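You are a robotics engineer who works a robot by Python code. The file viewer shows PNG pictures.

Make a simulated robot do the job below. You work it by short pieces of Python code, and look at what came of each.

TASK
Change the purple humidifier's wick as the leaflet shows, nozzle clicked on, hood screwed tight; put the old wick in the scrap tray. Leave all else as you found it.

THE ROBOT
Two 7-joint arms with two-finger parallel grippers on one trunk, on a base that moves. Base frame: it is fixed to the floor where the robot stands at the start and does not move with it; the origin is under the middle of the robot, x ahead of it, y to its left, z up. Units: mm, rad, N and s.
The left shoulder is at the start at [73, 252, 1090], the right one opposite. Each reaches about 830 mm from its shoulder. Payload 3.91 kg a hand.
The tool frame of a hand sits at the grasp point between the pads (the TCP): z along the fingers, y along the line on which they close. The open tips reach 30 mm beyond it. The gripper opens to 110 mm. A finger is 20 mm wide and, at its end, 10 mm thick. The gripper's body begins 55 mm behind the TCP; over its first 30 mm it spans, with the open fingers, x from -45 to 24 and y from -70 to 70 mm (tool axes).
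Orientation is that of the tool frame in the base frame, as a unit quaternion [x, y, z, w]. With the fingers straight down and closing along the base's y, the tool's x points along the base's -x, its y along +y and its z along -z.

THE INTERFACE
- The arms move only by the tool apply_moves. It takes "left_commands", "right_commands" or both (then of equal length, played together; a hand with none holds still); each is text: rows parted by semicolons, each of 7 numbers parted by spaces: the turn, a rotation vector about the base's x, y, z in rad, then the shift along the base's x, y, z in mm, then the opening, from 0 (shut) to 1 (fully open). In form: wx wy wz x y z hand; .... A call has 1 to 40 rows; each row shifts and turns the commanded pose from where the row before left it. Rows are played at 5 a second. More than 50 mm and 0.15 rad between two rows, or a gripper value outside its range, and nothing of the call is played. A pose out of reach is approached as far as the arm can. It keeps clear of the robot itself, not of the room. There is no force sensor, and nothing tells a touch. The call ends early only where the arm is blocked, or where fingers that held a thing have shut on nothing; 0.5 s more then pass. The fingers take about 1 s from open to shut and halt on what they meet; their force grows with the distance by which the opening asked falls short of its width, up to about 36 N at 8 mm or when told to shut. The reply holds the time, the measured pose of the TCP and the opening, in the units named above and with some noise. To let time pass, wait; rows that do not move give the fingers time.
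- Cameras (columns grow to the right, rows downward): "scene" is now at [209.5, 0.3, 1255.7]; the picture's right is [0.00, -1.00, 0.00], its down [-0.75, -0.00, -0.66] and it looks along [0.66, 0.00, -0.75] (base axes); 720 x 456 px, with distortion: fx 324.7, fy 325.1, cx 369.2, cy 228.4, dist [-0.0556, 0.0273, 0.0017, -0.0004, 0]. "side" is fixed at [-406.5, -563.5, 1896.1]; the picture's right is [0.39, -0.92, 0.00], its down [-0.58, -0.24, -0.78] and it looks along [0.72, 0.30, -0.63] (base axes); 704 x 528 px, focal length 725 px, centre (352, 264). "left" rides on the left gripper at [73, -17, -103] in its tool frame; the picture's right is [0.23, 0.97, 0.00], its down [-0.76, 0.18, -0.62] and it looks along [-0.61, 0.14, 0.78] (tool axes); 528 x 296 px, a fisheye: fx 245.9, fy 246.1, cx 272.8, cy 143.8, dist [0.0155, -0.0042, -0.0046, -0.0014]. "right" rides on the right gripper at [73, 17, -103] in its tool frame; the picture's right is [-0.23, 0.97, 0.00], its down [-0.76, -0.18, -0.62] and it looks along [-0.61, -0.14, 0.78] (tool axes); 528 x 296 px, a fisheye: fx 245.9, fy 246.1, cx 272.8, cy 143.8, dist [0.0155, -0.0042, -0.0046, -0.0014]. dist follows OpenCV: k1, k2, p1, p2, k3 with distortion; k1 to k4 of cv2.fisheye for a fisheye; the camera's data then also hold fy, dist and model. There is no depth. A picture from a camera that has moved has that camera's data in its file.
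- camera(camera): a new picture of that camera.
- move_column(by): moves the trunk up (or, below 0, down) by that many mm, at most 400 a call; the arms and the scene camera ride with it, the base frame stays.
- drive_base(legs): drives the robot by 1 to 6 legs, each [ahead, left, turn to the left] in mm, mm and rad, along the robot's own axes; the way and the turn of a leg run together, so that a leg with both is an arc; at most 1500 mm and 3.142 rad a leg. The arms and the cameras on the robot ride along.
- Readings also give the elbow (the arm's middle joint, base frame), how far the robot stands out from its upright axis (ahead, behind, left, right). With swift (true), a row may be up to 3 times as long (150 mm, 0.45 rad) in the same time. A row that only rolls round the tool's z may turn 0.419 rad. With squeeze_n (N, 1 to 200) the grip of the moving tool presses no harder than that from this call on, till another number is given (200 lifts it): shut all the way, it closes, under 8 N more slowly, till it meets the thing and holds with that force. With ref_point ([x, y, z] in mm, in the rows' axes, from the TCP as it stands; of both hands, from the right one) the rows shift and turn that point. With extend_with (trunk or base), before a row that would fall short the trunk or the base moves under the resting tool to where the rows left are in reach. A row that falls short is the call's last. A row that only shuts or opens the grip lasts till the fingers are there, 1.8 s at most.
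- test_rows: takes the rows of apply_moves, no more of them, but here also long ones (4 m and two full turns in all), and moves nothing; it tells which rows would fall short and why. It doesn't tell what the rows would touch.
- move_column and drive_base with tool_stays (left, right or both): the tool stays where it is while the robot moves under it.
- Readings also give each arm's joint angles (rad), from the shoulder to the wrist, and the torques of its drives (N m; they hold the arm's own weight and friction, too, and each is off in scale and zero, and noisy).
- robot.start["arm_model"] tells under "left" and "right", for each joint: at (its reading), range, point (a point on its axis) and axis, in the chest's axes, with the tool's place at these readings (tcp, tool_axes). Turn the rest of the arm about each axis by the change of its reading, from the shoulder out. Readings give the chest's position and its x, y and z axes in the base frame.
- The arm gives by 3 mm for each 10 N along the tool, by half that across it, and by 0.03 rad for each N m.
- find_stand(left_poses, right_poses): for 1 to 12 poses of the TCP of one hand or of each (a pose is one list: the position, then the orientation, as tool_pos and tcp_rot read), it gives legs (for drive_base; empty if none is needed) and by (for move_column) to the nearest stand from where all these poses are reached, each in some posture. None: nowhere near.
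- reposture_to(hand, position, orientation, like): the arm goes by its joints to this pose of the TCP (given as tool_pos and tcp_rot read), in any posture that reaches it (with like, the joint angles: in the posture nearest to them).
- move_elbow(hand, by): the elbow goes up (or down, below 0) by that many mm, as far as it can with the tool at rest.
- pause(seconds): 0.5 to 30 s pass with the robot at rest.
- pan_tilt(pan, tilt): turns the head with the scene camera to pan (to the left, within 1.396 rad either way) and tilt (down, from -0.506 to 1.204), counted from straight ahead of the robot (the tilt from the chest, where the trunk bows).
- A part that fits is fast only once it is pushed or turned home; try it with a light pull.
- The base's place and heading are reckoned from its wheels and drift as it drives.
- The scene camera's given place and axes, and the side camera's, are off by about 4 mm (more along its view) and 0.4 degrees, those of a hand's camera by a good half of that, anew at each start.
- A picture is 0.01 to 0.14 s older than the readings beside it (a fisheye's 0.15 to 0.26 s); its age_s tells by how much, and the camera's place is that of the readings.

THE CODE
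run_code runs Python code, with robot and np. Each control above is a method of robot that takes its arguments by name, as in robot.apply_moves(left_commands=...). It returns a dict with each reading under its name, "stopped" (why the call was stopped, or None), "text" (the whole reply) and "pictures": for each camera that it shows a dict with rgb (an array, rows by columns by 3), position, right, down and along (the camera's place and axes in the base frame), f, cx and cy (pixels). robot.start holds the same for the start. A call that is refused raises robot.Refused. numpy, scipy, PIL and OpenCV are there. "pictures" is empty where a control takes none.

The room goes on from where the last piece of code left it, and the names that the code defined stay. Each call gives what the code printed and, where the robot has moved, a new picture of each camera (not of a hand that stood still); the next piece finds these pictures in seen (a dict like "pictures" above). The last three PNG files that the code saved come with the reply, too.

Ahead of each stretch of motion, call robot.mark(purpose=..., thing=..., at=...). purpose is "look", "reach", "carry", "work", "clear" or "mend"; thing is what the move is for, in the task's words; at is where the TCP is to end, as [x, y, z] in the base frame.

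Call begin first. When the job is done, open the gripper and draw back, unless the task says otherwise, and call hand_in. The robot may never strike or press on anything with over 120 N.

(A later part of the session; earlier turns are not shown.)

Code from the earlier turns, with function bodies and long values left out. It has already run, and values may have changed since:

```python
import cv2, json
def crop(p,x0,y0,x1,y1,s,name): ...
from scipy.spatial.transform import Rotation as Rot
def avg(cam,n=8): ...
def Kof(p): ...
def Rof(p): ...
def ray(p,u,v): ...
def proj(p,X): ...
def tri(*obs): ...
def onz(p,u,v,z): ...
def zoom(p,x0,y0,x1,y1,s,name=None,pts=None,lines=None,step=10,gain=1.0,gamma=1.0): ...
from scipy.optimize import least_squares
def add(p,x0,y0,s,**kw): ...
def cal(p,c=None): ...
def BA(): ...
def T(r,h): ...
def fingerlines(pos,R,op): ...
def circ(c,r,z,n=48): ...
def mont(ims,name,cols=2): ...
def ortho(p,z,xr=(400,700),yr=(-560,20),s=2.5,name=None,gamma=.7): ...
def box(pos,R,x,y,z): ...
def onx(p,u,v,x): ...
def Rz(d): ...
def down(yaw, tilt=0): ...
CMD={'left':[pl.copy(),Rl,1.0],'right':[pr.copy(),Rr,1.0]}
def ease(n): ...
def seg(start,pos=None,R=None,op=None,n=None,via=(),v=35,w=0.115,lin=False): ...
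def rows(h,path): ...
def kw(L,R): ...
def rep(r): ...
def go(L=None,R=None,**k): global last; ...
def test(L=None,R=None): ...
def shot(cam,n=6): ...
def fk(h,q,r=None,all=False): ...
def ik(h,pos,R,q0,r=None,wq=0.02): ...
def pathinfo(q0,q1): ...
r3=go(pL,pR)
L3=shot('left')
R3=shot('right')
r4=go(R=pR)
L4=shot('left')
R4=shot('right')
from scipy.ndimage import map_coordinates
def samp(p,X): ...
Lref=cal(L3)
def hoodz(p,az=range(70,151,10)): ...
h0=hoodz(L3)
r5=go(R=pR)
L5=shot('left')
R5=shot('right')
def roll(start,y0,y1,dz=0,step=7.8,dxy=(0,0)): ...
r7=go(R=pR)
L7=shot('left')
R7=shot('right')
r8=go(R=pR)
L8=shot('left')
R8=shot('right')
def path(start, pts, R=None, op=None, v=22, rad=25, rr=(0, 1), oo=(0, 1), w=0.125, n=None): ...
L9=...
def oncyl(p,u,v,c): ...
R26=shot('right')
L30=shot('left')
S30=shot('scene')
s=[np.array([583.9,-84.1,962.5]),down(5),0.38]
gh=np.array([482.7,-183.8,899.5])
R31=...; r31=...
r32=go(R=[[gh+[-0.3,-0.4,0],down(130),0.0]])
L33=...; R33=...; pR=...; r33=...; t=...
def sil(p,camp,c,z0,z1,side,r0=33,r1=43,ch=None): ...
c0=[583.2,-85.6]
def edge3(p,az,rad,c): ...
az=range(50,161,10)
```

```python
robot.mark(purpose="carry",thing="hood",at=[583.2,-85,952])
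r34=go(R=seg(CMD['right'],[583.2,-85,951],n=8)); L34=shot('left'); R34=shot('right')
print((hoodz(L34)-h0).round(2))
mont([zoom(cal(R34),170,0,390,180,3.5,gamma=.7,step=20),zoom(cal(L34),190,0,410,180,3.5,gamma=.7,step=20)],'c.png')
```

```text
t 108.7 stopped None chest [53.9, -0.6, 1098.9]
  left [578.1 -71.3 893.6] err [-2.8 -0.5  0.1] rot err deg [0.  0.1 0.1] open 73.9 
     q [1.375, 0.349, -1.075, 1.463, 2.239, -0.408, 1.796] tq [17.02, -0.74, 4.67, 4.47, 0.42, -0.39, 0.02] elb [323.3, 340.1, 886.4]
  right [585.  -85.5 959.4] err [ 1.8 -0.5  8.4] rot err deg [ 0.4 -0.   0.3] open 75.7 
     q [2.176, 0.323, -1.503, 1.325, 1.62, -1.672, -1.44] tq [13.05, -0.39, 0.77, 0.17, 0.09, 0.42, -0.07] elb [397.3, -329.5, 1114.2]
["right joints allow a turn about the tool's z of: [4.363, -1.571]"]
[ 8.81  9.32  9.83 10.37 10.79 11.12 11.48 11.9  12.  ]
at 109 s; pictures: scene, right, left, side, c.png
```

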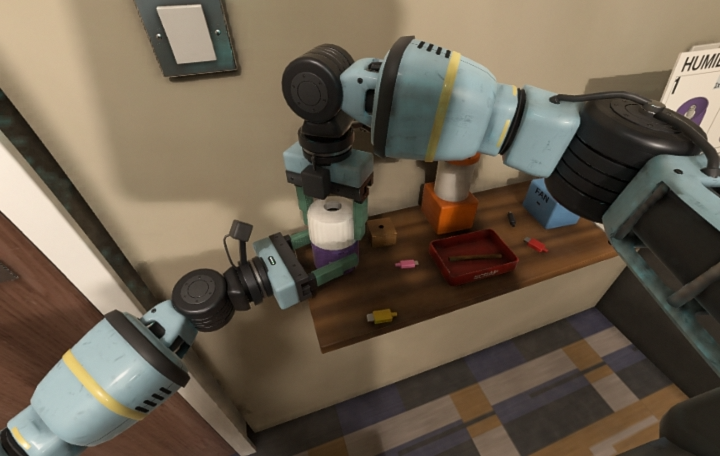

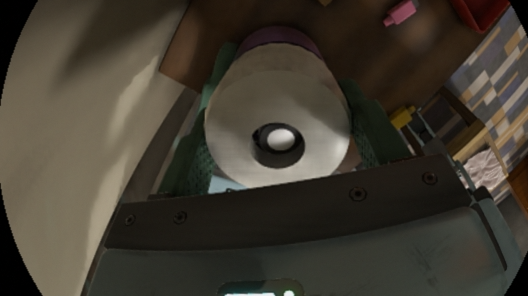

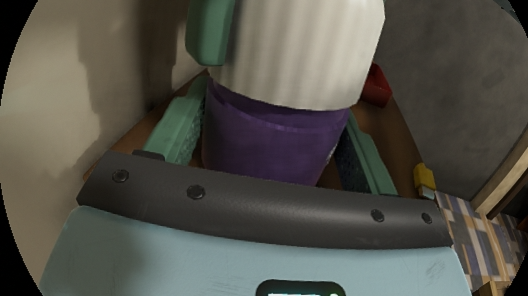

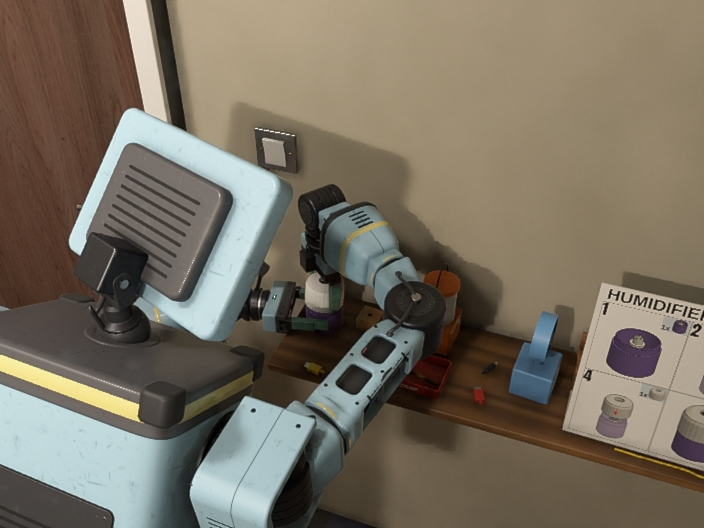

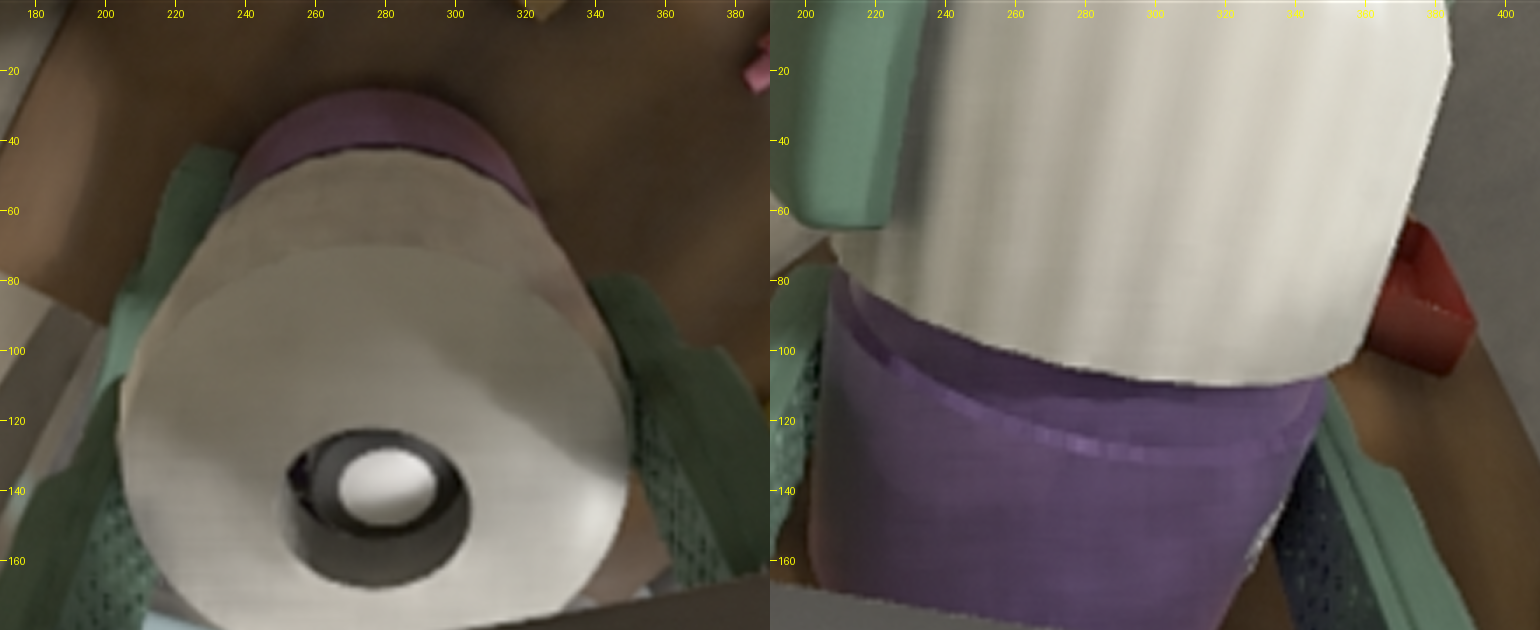

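```python
def toolcam(p,r):
    pos,R=T(r,'right'); pc=cal(p); q=dict(pc); q['position']=R.inv().apply(pc['position']-pos)
    for k in('right','down','along'): q[k]=R.inv().apply(pc[k])
    return q
tcs=[toolcam(p,r) for p,r in((R3,r3),(R4,r4),(R5,r5),(R7,r7),(R8,r8),(R31,r31),(R33,r33),(R34,r34))]
TCAM=dict(tcs[0])
for k in('position','right','down','along'): TCAM[k]=np.mean([t[k] for t in tcs],0)
print(TCAM['position'])
def hcirc(x,rad,h,angs): # x: bottom centre (tool), tilt about x,y ; h above bottom
    R=Rot.from_rotvec([x[3],x[4],0]); a=np.radians(angs); return x[:3]+R.apply(np.c_[rad*np.cos(a),rad*np.sin(a),np.full(len(a),-h)])
def edges(p,cam,X,w=4):
    uv=proj(cam,X); t=np.gradient(uv,axis=0); t/=np.linalg.norm(t,axis=1)[:,None]; n=np.c_[t[:,1],-t[:,0]]; ss=np.arange(-w,w+.01,.1); out=[]
    f=cv2.GaussianBlur(p['f32'],(0,0),0.7)
    for u,nn in zip(uv,n):
        Q=u+ss[:,None]*nn; g_=np.stack([map_coordinates(f[...,k],[Q[:,1],Q[:,0]],order=3,prefilter=False) for k in range(3)],-1); d=np.linalg.norm(np.gradient(g_,axis=0),axis=1); out.append(Q[d.argmax()])
    return np.array(out),n
MODEL=[[13.4,52.5,np.arange(0,360,10.)],[38.2,0,np.arange(-40,66,4.)],[36.3,48,np.arange(-40,66,4.)],[36.3,48,np.arange(110,150,4.)],[36.3,48,np.arange(215,275,4.)]]
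def fitR(p,x0,w=4):
    x=np.array(x0,float)
    for it in range(3):
        E=[edges(p,TCAM,hcirc(x,*m),w if it==0 else 2.5) for m in MODEL]
        f=lambda x:np.concatenate([((proj(TCAM,hcirc(x,*m))-e)*n).sum(1) for m,(e,n) in zip(MODEL,E)])
        s=least_squares(f,x,loss='soft_l1',f_scale=.4,x_scale=[1,1,1,.02,.02]); x=s.x
    return x,np.sqrt(np.mean(s.fun**2))
ims=[];FR={}
for nm,p,x0 in(('R4',R4,[0,0,44,0,0]),('R5',R5,[0,0,44,0,0]),('R7',R7,[0,0,44,0,0]),('R31',R31,[0,0,44,0,0]),('R33',R33,[-.5,0,43,0,0]),('R34',R34,[-3.2,0,42,0,-.09])):
    x,e=fitR(p,x0); FR[nm]=x; print(nm,x[:3].round(2),np.degrees(x[3:]).round(2),round(e,2))
    q=dict(TCAM);q['f32']=p['f32']; ims.append(zoom(q,190,20,370,200,3,lines=[hcirc(x,*m) for m in MODEL],gamma=.7,step=20))
mont(ims,'a.png',3)
```

```text
[  73.84766727   14.80365374 -102.2568655 ]
R4 [ 0.55 -0.1  42.29] [-0.21  0.74] 0.66
R5 [ 0.55 -0.15 42.4 ] [-0.16  0.71] 0.47
R7 [-2.800e-01 -4.000e-02  4.367e+01] [-0.24  0.67] 0.48
R31 [ 0.11  0.67 43.5 ] [-0.22  0.59] 0.29
R33 [ 0.2  -0.13 41.27] [-0.14  0.77] 0.76
R34 [-2.03  0.27 41.24] [-0.97 -3.62] 0.77
at 109 s; pictures: a.png
```

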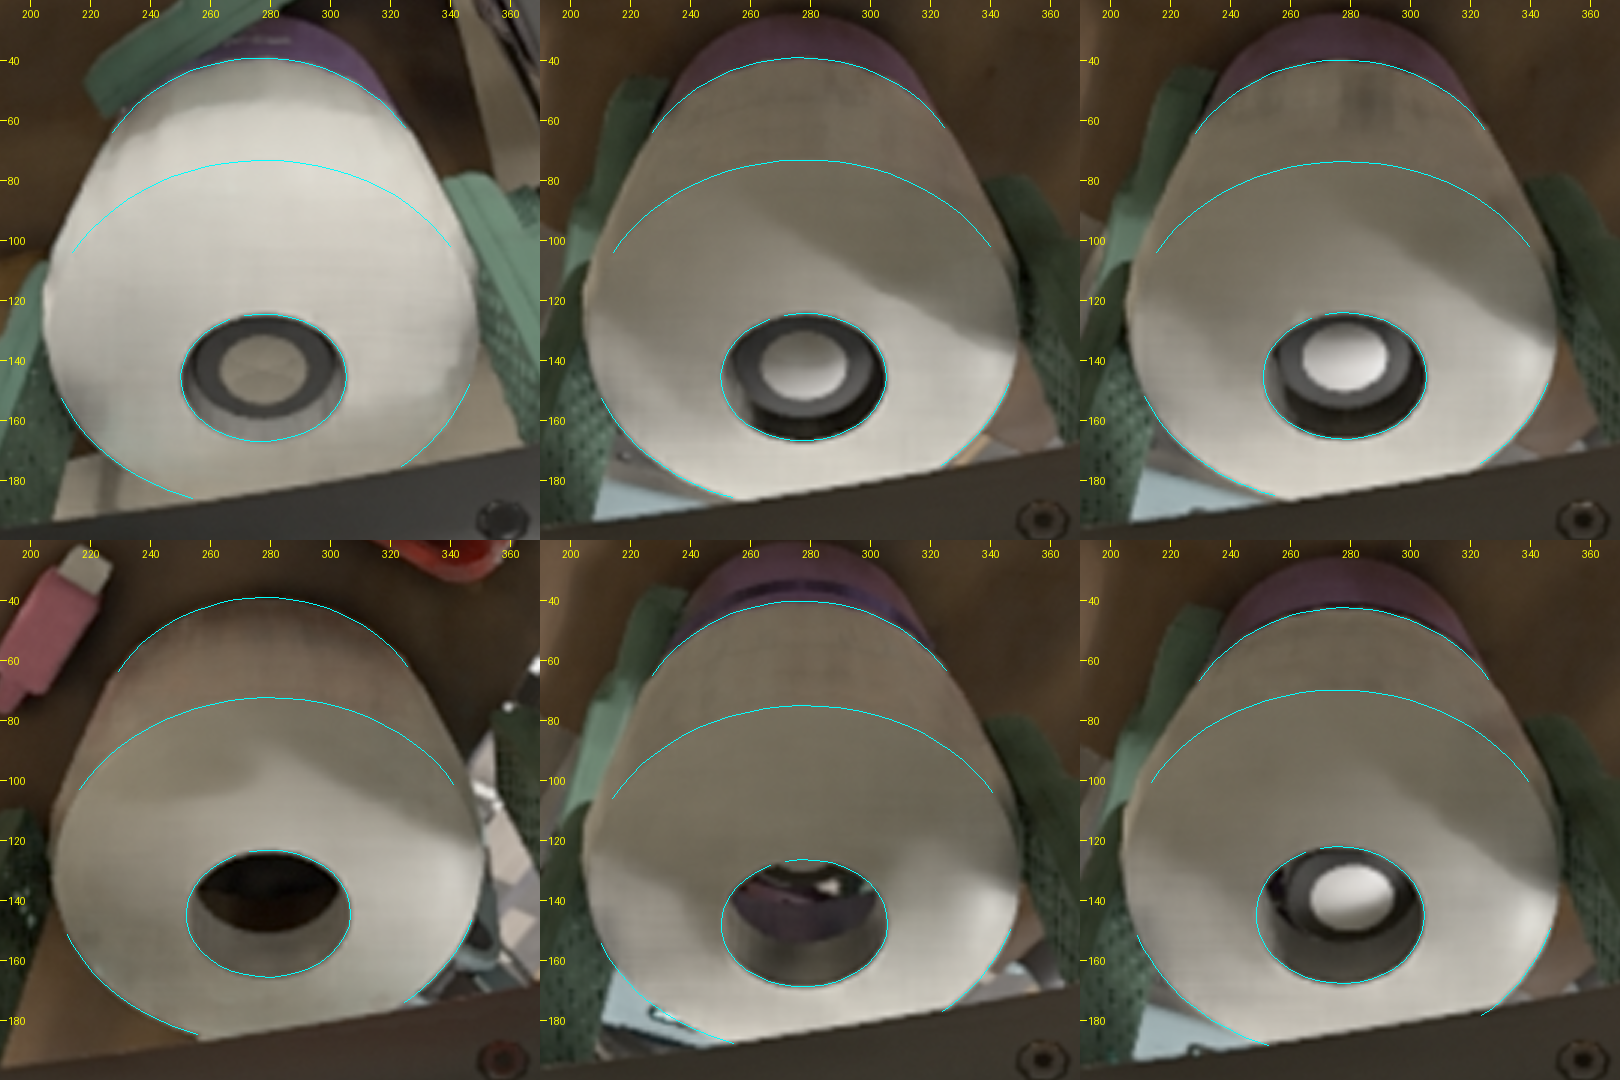

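```python
robot.mark(purpose="mend",thing="hood",at=[581.8,-84.3,958.5])
Rrel=Rot.from_rotvec(np.radians([-0.3,-4.35,0])); RH=down(140)*Rrel.inv()
print(RH.apply([-2.5,0.3,41.3]))
pR=seg(CMD['right'],[583.0,-84.9,957.5],n=2,lin=True); pR+=seg(pR[-1],[581.8,-84.4,958.5],RH,n=4,lin=True)
r35=go(R=pR); L35=shot('left'); R35=shot('right')
def status(Lp,Rp,x0):
    print('edge',(edge3(Lp,range(60,161,10),38.3,c0)-edge3(L3,range(60,161,10),38.3,c0)).round(1))
    print('sil low/high',sil(Lp,Lref,c0,924,930,1)[0],sil(Lp,Lref,c0,946,952,1)[0],' ref',sil(L7,Lref,c0,924,930,1)[0],sil(L7,Lref,c0,946,952,1)[0])
    x,e=fitR(Rp,x0); print('in hand',x[:3].round(2),np.degrees(x[3:]).round(2),round(e,2)); return x
status(L34,R34,FR['R34']); xh=status(L35,R35,FR['R34'])
print('ref L8',(edge3(L8,range(60,161,10),38.3,c0)-edge3(L3,range(60,161,10),38.3,c0)).round(1))
mont([zoom(cal(R35),170,0,390,180,3.5,gamma=.7,step=20),zoom(cal(L35),190,0,410,180,3.5,gamma=.7,step=20)],'c.png')
```

```text
[  0.43647235  -0.47519517 -41.37165311]
t 110.2 stopped None chest [54.9, -0.3, 1099.8]
  left [578.  -71.1 893.8] err [-2.9 -0.3  0.3] rot err deg [0.1 0.  0.2] open 73.9 
     q [1.377, 0.351, -1.077, 1.466, 2.238, -0.408, 1.798] tq [17.09, 0.1, 5.25, 3.76, 0.52, -0.1, 0.04] elb [322.7, 342.4, 888.1]
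  right [583.2 -84.7 960.1] err [ 1.4 -0.3  1.6] rot err deg [0.3 0.3 0.2] open 75.7 
     q [2.19, 0.321, -1.52, 1.377, 1.567, -1.67, -1.395] tq [21.95, -0.39, 4.0, -0.98, 0.05, 0.01, -0.11] elb [396.6, -328.1, 1123.3]
["right joints allow a turn about the tool's z of: [4.363, -1.571]"]
edge [ 8.2  8.7  9.2  9.8 10.3 10.8 11.1 11.5 11.9 11.9 12.4]
sil low/high 39.56 37.84  ref 40.13 40.06
in hand [-2.03  0.28 41.25] [-0.98 -3.62] 0.77
edge [ 8.2  8.4  8.6  8.9  9.1  9.3  9.5  9.8 10.2 10.2 11.1]
sil low/high 39.3 38.82  ref 40.13 40.06
in hand [-1.98  0.2  41.19] [-0.9  -3.61] 0.72
ref L8 [7.2 7.2 7.2 7.2 7.3 7.3 7.2 7.3 7.5 7.1 7.4]
at 110 s; pictures: scene, right, left, side, c.png
```

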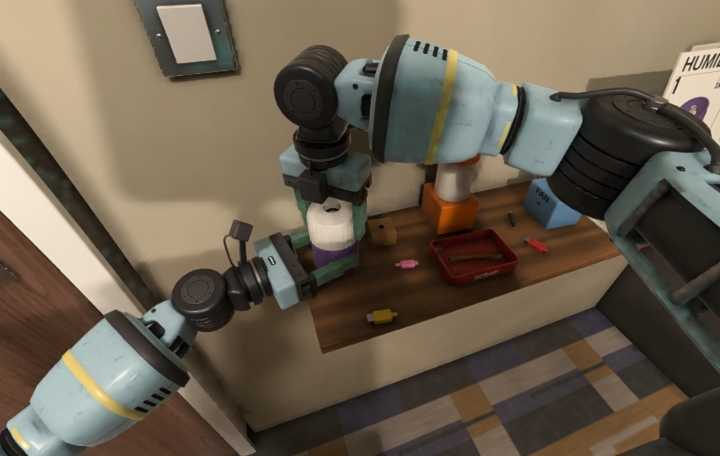

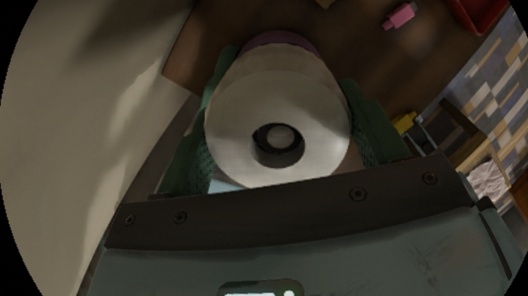

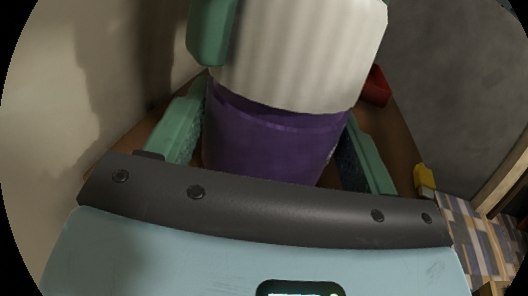

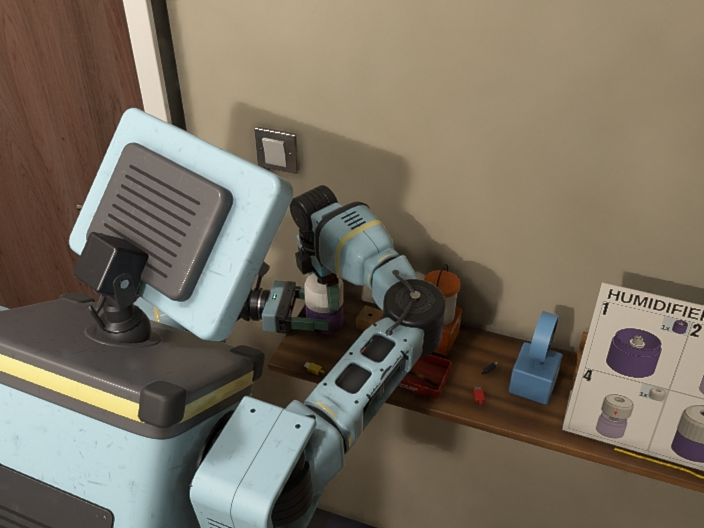

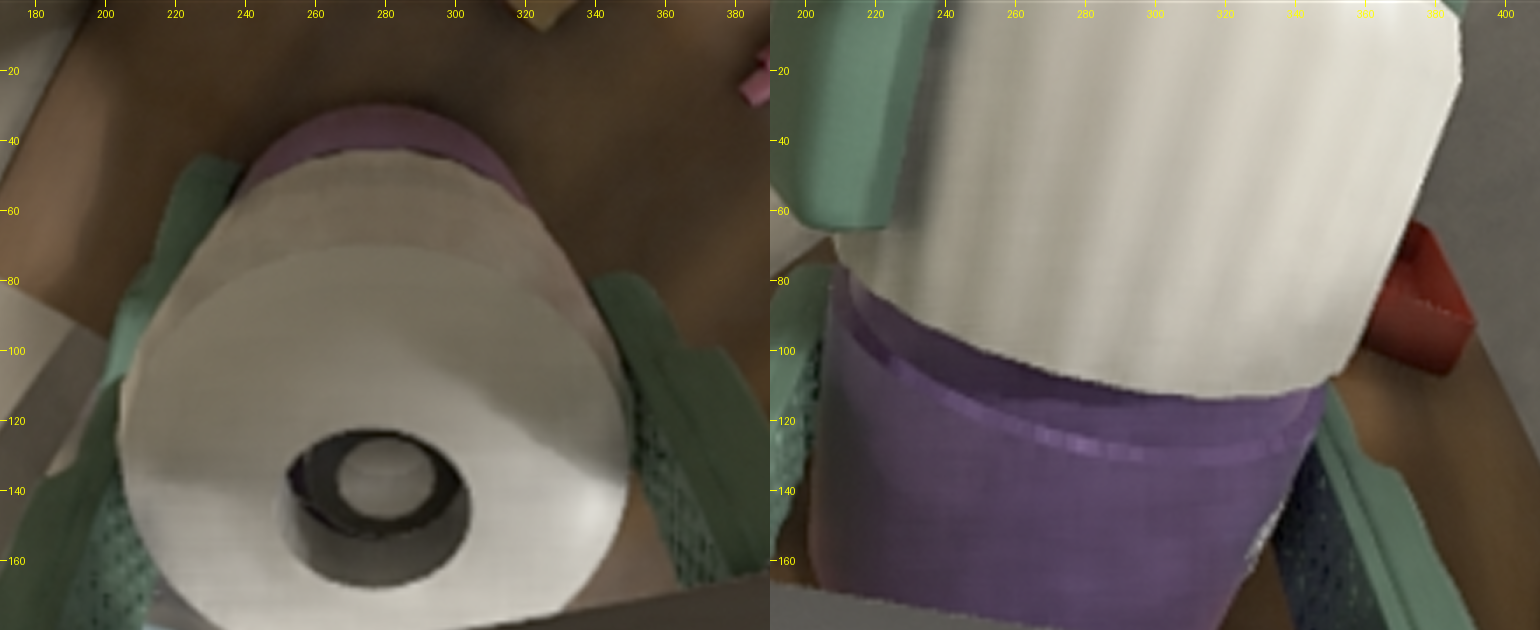

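```python
def disc(p,u,v):
    a=np.radians(np.arange(0,360,10)); f=cv2.GaussianBlur(p['f32'],(0,0),0.7).mean(2); P_=[]
    for t in a:
        ss=np.arange(0.75,1.2,.005); Q=np.c_[u+14*ss*np.cos(t),v+11.3*ss*np.sin(t)]; g_=np.gradient(map_coordinates(f,[Q[:,1],Q[:,0]],order=3,prefilter=False)); P_.append(Q[g_.argmin()])
    P_=np.array(P_); s=least_squares(lambda z:(np.hypot((P_[:,0]-z[0])/z[2],(P_[:,1]-z[1])/z[3])-1)*12,[u,v,14,11],loss='cauchy',f_scale=.3); return s.x
def nozoff(p,x,rise,u,v):
    d_=disc(p,u,v); o,d=ray(TCAM,*d_[:2]); R=Rot.from_rotvec([x[3],x[4],0]); ol=R.inv().apply(o-x[:3]); dl=R.inv().apply(d); t=(-(50.5-rise)-ol[2])/dl[2]; return d_.round(1),(ol+dl*t).round(2)
print('R4',nozoff(R4,FR['R4'],.78,278,143))
print('R5',nozoff(R5,FR['R5'],1.92,278,142))
print('R7',nozoff(R7,FR['R7'],3.92,278.3,139))
print('R34',nozoff(R34,FR['R34'],8.6,280.3,139.2))
print('R35',nozoff(R35,xh,8.8,280.3,137.4))
print(RH.apply([1,0,0]),RH.apply([0,1,0]))
```

```text
R4 (array([277.7, 143.1,  14.2,  11.3]), array([ 4.300e-01,  3.000e-02, -4.972e+01]))
R5 (array([277.9, 141.7,  14.2,  11.3]), array([  0.27,   0.09, -48.58]))
R7 (array([278.1, 139. ,  13.9,  11.1]), array([ 2.300e-01,  4.000e-02, -4.658e+01]))
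R34 (array([280.5, 139.2,  13.6,  10.7]), array([ -3.21,   1.12, -41.9 ]))
R35 (array([280.1, 136.6,  13.6,  11.1]), array([ -1.76,   1.25, -41.7 ]))
[ 0.76371002 -0.64108814  0.07584856] [-0.64262662 -0.76616165 -0.00523094]
at 110 s; pictures: none, as the robot has not moved
```

```python
RH=Rot.from_euler('y',-1.0,degrees=True)*RH
robot.mark(purpose="mend",thing="hood",at=[580.6,-84.3,961])
r36=go(R=seg(CMD['right'],[580.6,-84.3,961.2],RH,n=3,lin=True)); L36=shot('left'); R36=shot('right')
xh=status(L36,R36,xh); rise=np.mean(hoodz(L36)-h0); print(rise); o_=nozoff(R36,xh,rise,278.5,133.5); print(o_,RH.apply([o_[1][0]-.25,o_[1][1],0]))
mont([zoom(cal(R36),170,0,390,180,3.5,gamma=.7,step=20),zoom(cal(L36),190,0,410,180,3.5,gamma=.7,step=20)],'c.png')
```

```text
t 111.1 stopped None chest [55.1, -0.3, 1099.8]
  left [578.5 -70.5 894.8] err [-2.4  0.3  1.3] rot err deg [ 0.2 -0.   0.1] open 73.9 
     q [1.379, 0.349, -1.077, 1.464, 2.238, -0.407, 1.798] tq [17.0, -0.05, 4.65, 3.69, 0.42, -0.09, 0.08] elb [322.7, 342.4, 888.1]
  right [582.2 -83.6 959.4] err [ 1.6  0.7 -1.8] rot err deg [-0.1  0.3  0.4] open 75.7 
     q [2.194, 0.326, -1.525, 1.396, 1.553, -1.663, -1.382] tq [24.69, 0.94, 5.27, -0.95, -0.01, 0.05, -0.15] elb [396.9, -329.2, 1120.2]
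["right joints allow a turn about the tool's z of: [4.363, -1.571]"]
edge [7.  7.1 7.  7.1 7.1 7.1 7.2 7.3 7.5 7.4 7.5]
sil low/high 40.01 40.04  ref 40.13 40.06
in hand [-2.03  0.19 41.24] [-0.89 -3.61] 0.65
7.2152461964902335
(array([278.5, 135.7,  14. ,  11.1]), array([-2.000e-02,  7.900e-01, -4.328e+01])) [-0.71333847 -0.4321739  -0.03706667]
at 111 s; pictures: scene, left, side, c.png
```

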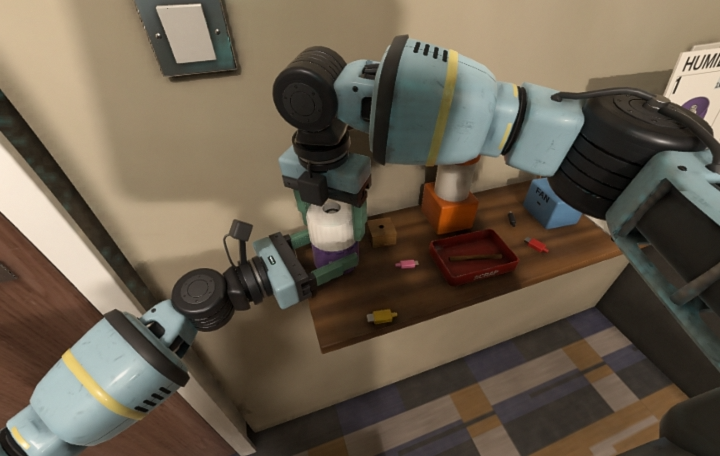

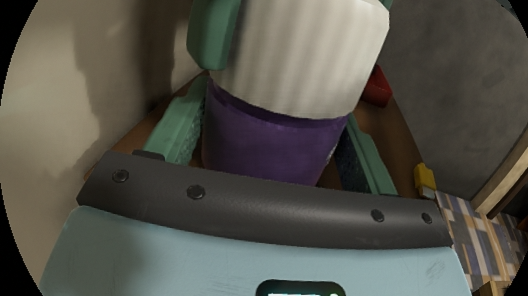

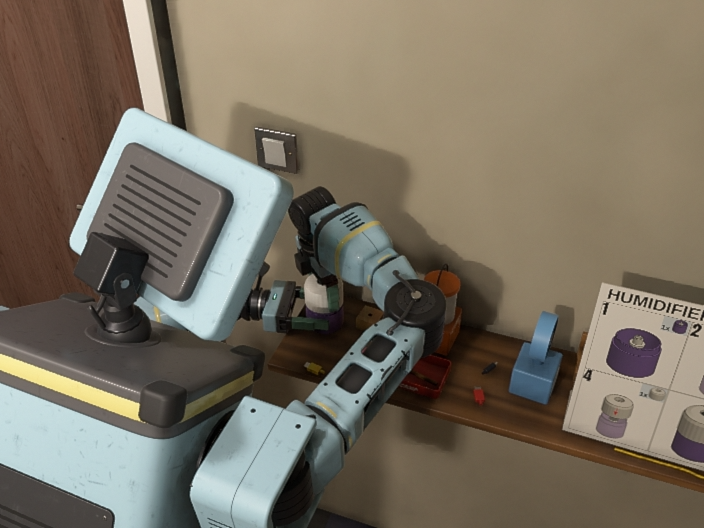

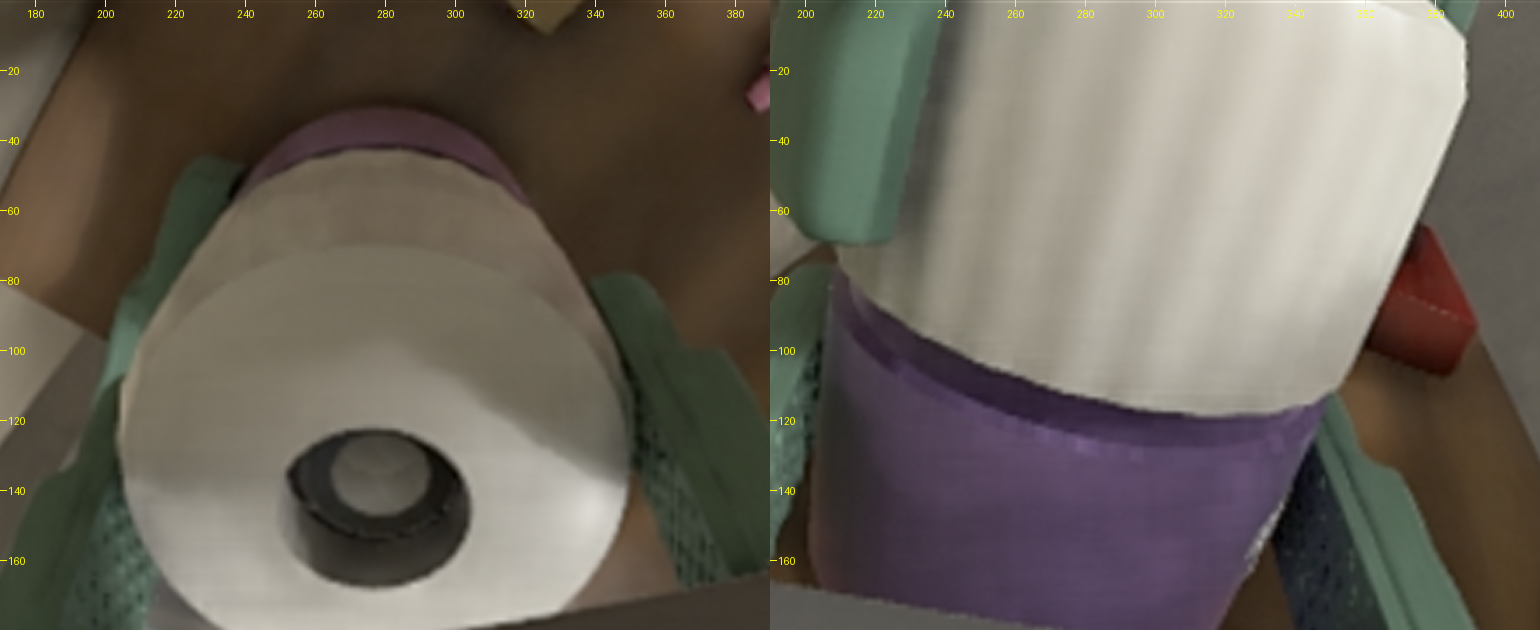

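```python
robot.mark(purpose="work",thing="hood",at=[582.5,-84.7,954])
def turn(start,deg,d=(0,0,0),step=8.2):
    n=int(np.ceil(abs(deg)/step)); return [[start[0]+np.array(d,float)*k/n,Rz(deg*k/n)*start[1],start[2]] for k in range(1,n+1)]
RH0=down(140)*Rot.from_rotvec(np.radians([-0.65,-4.4,0])).inv()
print(np.degrees((RH0*RH.inv()).as_rotvec()))
pR=seg(CMD['right'],[581.4,-84.4,955.5],RH0,n=3,lin=True); pR+=turn(pR[-1],-57,(0.9,-0.1,-0.5))
r37=go(R=pR); L37=shot('left'); R37=shot('right'); xh=status(L37,R37,xh)
mont([zoom(cal(R37),170,0,390,180,3.5,gamma=.7,step=20),zoom(cal(L37),190,0,410,180,3.5,gamma=.7,step=20)],'c.png')
```

```text
[0.23557408 0.73690803 0.01520537]
t 113.4 stopped None chest [55.0, -0.3, 1100.0]
  left [579.2 -71.  894.3] err [-1.7 -0.2  0.8] rot err deg [ 0.2  0.  -0.1] open 73.9 
     q [1.379, 0.349, -1.079, 1.463, 2.238, -0.408, 1.799] tq [16.94, 1.21, 4.2, 3.54, 0.33, -0.17, 0.12] elb [322.7, 342.4, 888.1]
  right [581.7 -84.3 955.6] err [-0.6  0.2  0.6] rot err deg [-0.  -0.2  0. ] open 75.7 
     q [2.187, 0.286, -1.534, 1.316, 1.588, -1.714, -0.421] tq [20.71, -0.57, 3.99, -0.79, 0.38, -0.09, 0.0] elb [399.3, -317.5, 1121.1]
["right joints allow a turn about the tool's z of: [3.491, -2.443]"]
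edge [3.6 3.7 3.7 3.8 3.8 3.8 3.8 3.9 4.  3.9 4.2]
sil low/high 39.83 39.94  ref 40.13 40.06
in hand [-1.93  0.25 41.15] [-0.92 -3.64] 0.58
at 113 s; pictures: scene, right, left, side, c.png
```

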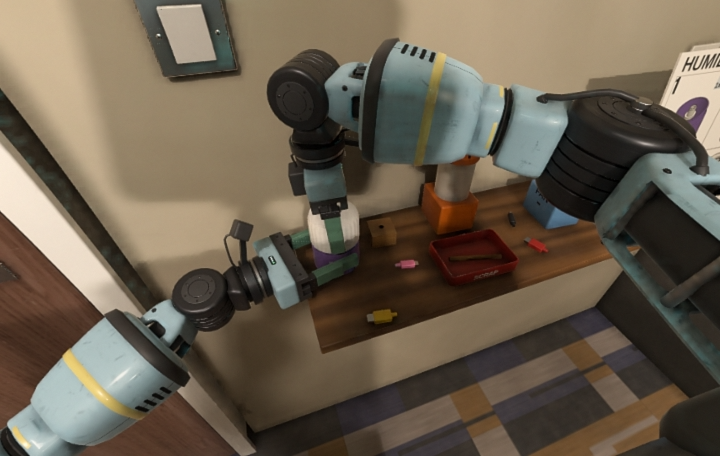

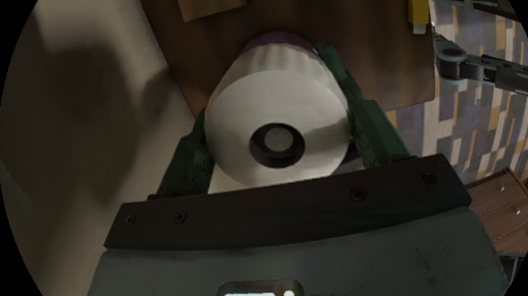

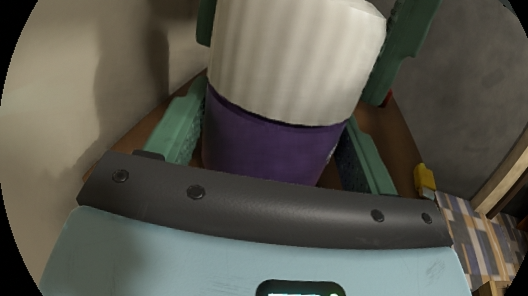

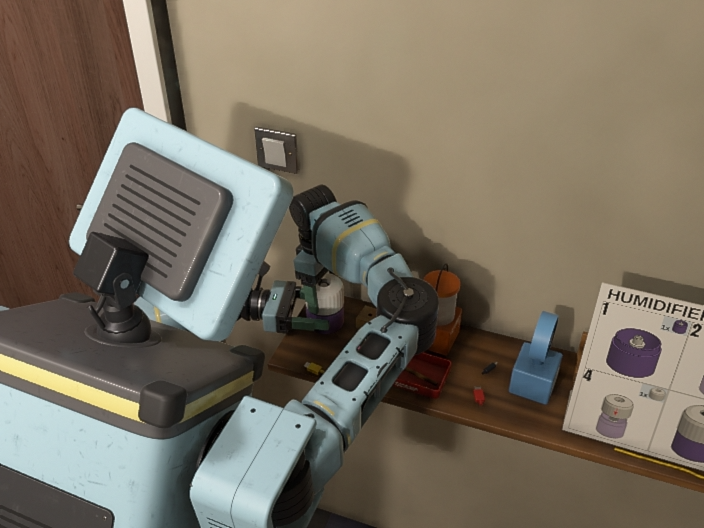

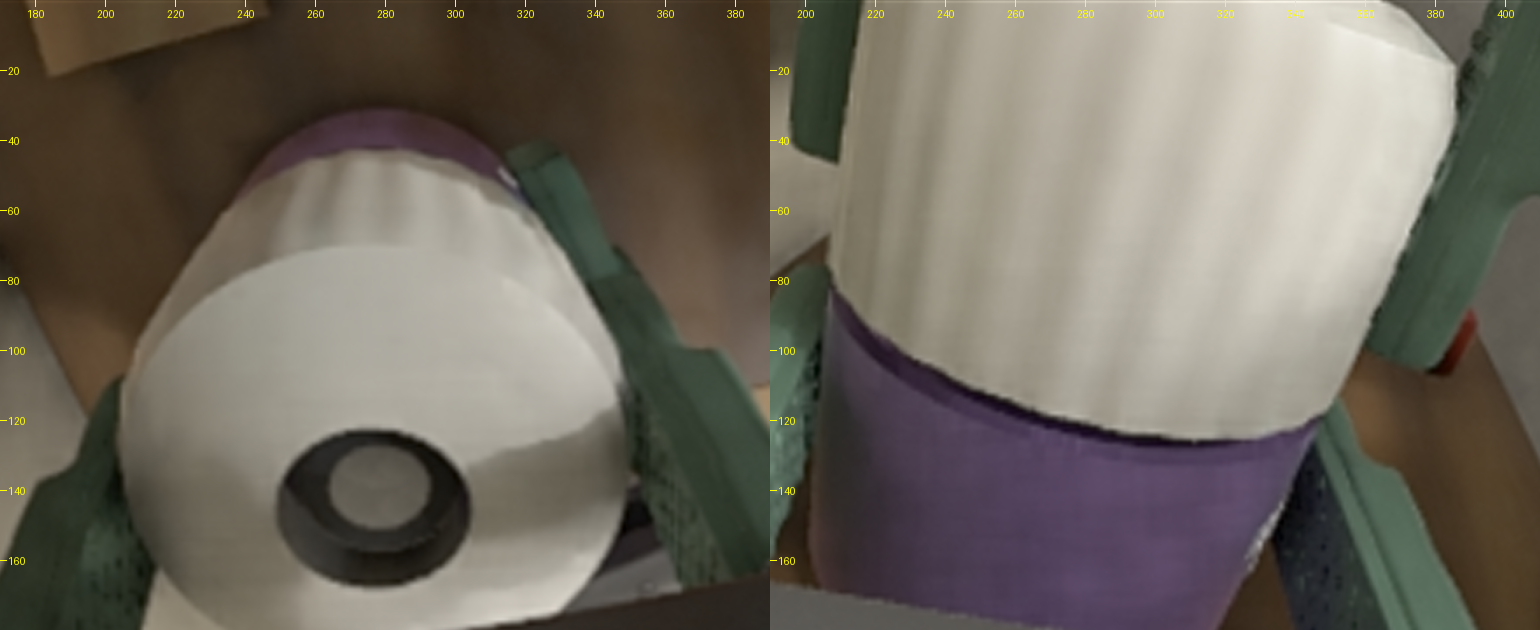

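```python
robot.mark(purpose="work",thing="hood",at=[583.4,-85,953])
pR=turn(CMD['right'],-90,(1.1,-0.3,-0.3)); pR+=turn(pR[-1],-88,(0,-0.6,-0.7))
t=robot.test_rows(**kw(None,pR))['text']; print(t,len(pR))
if t.startswith('every'):
    r38=go(R=pR); L38=shot('left'); R38=shot('right'); xh=status(L38,R38,xh); rise=np.mean(hoodz(L38)-h0); print(rise)
    if abs(rise-2.3)<.4 and not r38['stopped']:
        s=[CMD['right'][0]+[0,0,0.8],CMD['right'][1],0.86]; s2=[np.array([583.4,-85,955.]),down(-95),0.86]
        r39=go(R=[s,s2,s2]+roll(s2,-95,140,step=22)); R39=shot('right'); L39=shot('left'); status(L39,R39,[0,0,43,0,0])
```

```text
every row is in reach 22
t 118.1 stopped None chest [55.3, -0.0, 1099.9]
  left [580.4 -70.3 895.3] err [-0.5  0.5  1.8] rot err deg [0.2 0.1 0. ] open 73.9 
     q [1.377, 0.349, -1.079, 1.463, 2.239, -0.408, 1.799] tq [16.33, -1.06, 3.64, 4.46, 0.35, -0.5, 0.08] elb [323.6, 339.8, 889.3]
  right [584.1 -85.  954.1] err [0.7 0.4 0.1] rot err deg [-0.   0.2  0.1] open 75.7 
     q [2.199, 0.36, -1.562, 1.353, 1.698, -1.573, 2.651] tq [22.9, 0.73, 4.77, -1.41, -0.27, 0.58, 0.0] elb [392.5, -343.3, 1120.9]
["right joints allow a turn about the tool's z of: [0.349, -5.585]"]
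edge [2.2 2.3 2.2 2.3 2.3 2.3 2.3 2.4 2.5 2.4 2.5]
sil low/high 39.89 39.91  ref 40.13 40.06
in hand [-1.92  0.15 41.17] [-0.83 -3.57] 0.4
2.3365804984502017
t 121.5 stopped None chest [55.4, 0.3, 1099.0]
  left [580.2 -70.8 895.4] err [-0.7  0.   1.9] rot err deg [ 0.2  0.1 -0. ] open 73.9 
     q [1.379, 0.349, -1.079, 1.464, 2.238, -0.405, 1.801] tq [16.85, 0.65, 4.01, 3.56, 0.33, -0.17, 0.15] elb [324.7, 341.7, 889.8]
  right [584.4 -84.5 954.5] err [ 1.   0.5 -0.5] rot err deg [ 0.1 -0.   0.5] open 95.1 
     q [2.175, 0.323, -1.515, 1.332, 1.62, -1.663, -1.436] tq [23.62, -0.01, 5.21, -0.74, 0.04, 0.04, -0.07] elb [397.9, -330.1, 1115.6]
["right joints allow a turn about the tool's z of: [4.363, -1.571]"]
edge [2.3 2.2 2.1 2.2 2.4 2.4 2.2 2.3 2.5 2.3 2.5]
sil low/high 40.13 40.07  ref 40.13 40.06
in hand [-0.27  0.64 40.99] [-0.04  0.86] 0.53
at 122 s; pictures: scene, right, left, side
```

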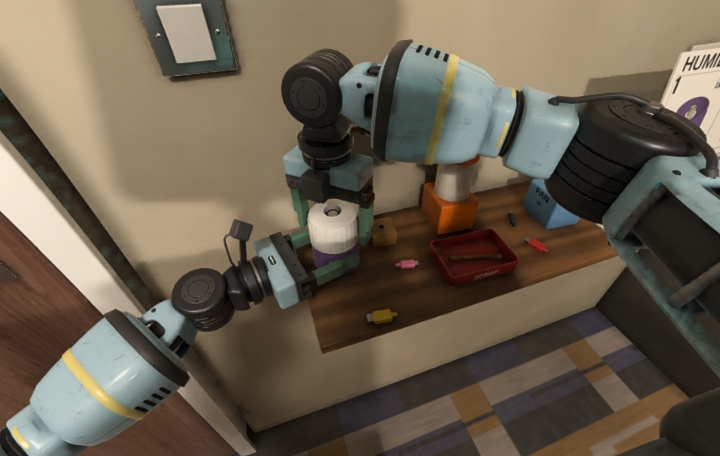

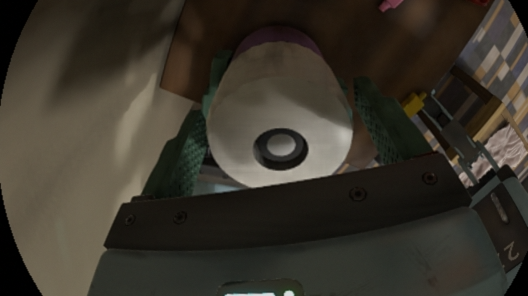

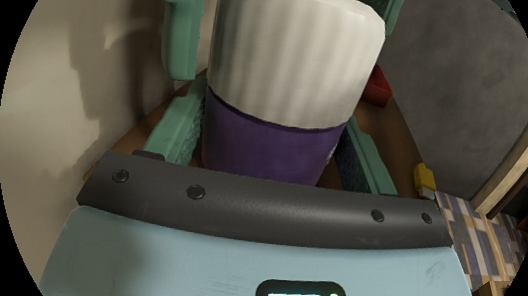

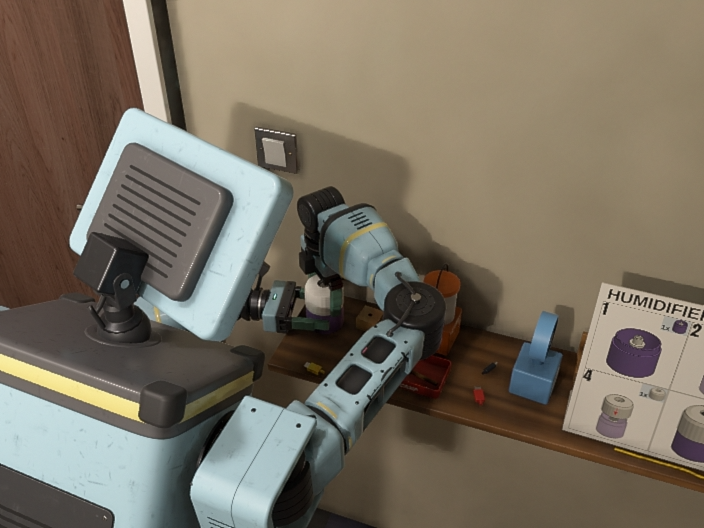

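```python
robot.mark(purpose="work",thing="hood",at=[583.4,-85,952.5])
s=[CMD['right'][0]+[0,-0.2,0],down(140),0.0]
r40=go(R=[s]+roll(s,140,-95,dz=-2.2,step=8.3)); L40=shot('left'); rise=np.mean(hoodz(L40)-h0); print(rise)
if not r40['stopped']:
    s=[CMD['right'][0].copy(),down(-95),0.86]
    r41=go(R=[s,s]+roll(s,-95,5,step=20)); R41=shot('right'); L41=shot('left'); status(L41,R41,[0,0,42,0,0])
```

```text
t 128.4 stopped None chest [53.8, 0.3, 1101.4]
  left [579.7 -70.8 893.4] err [-1.2  0.  -0.1] rot err deg [ 0.2  0.1 -0. ] open 73.9 
     q [1.374, 0.347, -1.077, 1.459, 2.239, -0.41, 1.794] tq [15.82, -0.21, 3.85, 4.01, 0.42, -0.53, 0.06] elb [324.3, 340.1, 889.9]
  right [583.9 -85.1 952. ] err [ 0.5  0.1 -0.8] rot err deg [-0.2 -0.1  0.5] open 76.7 
     q [2.211, 0.323, -1.59, 1.335, 1.667, -1.613, 2.663] tq [22.6, 0.61, 4.61, -1.05, -0.06, 0.31, 0.0] elb [394.0, -327.5, 1128.7]
["right joints allow a turn about the tool's z of: [0.349, -5.585]"]
0.4619713035835957
t 130.5 stopped None chest [54.7, 1.0, 1099.4]
  left [579.5 -70.7 893.5] err [-1.4  0.1  0. ] rot err deg [0.1 0.  0.2] open 73.9 
     q [1.377, 0.349, -1.079, 1.463, 2.238, -0.407, 1.799] tq [16.8, 0.92, 3.98, 3.62, 0.25, -0.18, 0.1] elb [321.8, 343.0, 886.9]
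  right [583.6 -85.6 951.4] err [ 0.2 -0.4 -1.4] rot err deg [0.2 0.  0.4] open 95.0 
     q [2.183, 0.326, -1.543, 1.335, 1.635, -1.639, 0.918] tq [24.19, 0.34, 5.19, -0.76, 0.15, 0.18, -0.08] elb [394.8, -331.6, 1115.2]
["right joints allow a turn about the tool's z of: [2.094, -3.84]"]
edge [ 0.4 32.8 -4.7 33.6 -3.3  0.5  0.5  0.4  0.7  0.5  0.5]
sil low/high 40.12 40.04  ref 40.13 40.06
in hand [ 1.19  0.64 40.13] [-0.15  0.47] 0.75
at 131 s; pictures: scene, right, left, side
```

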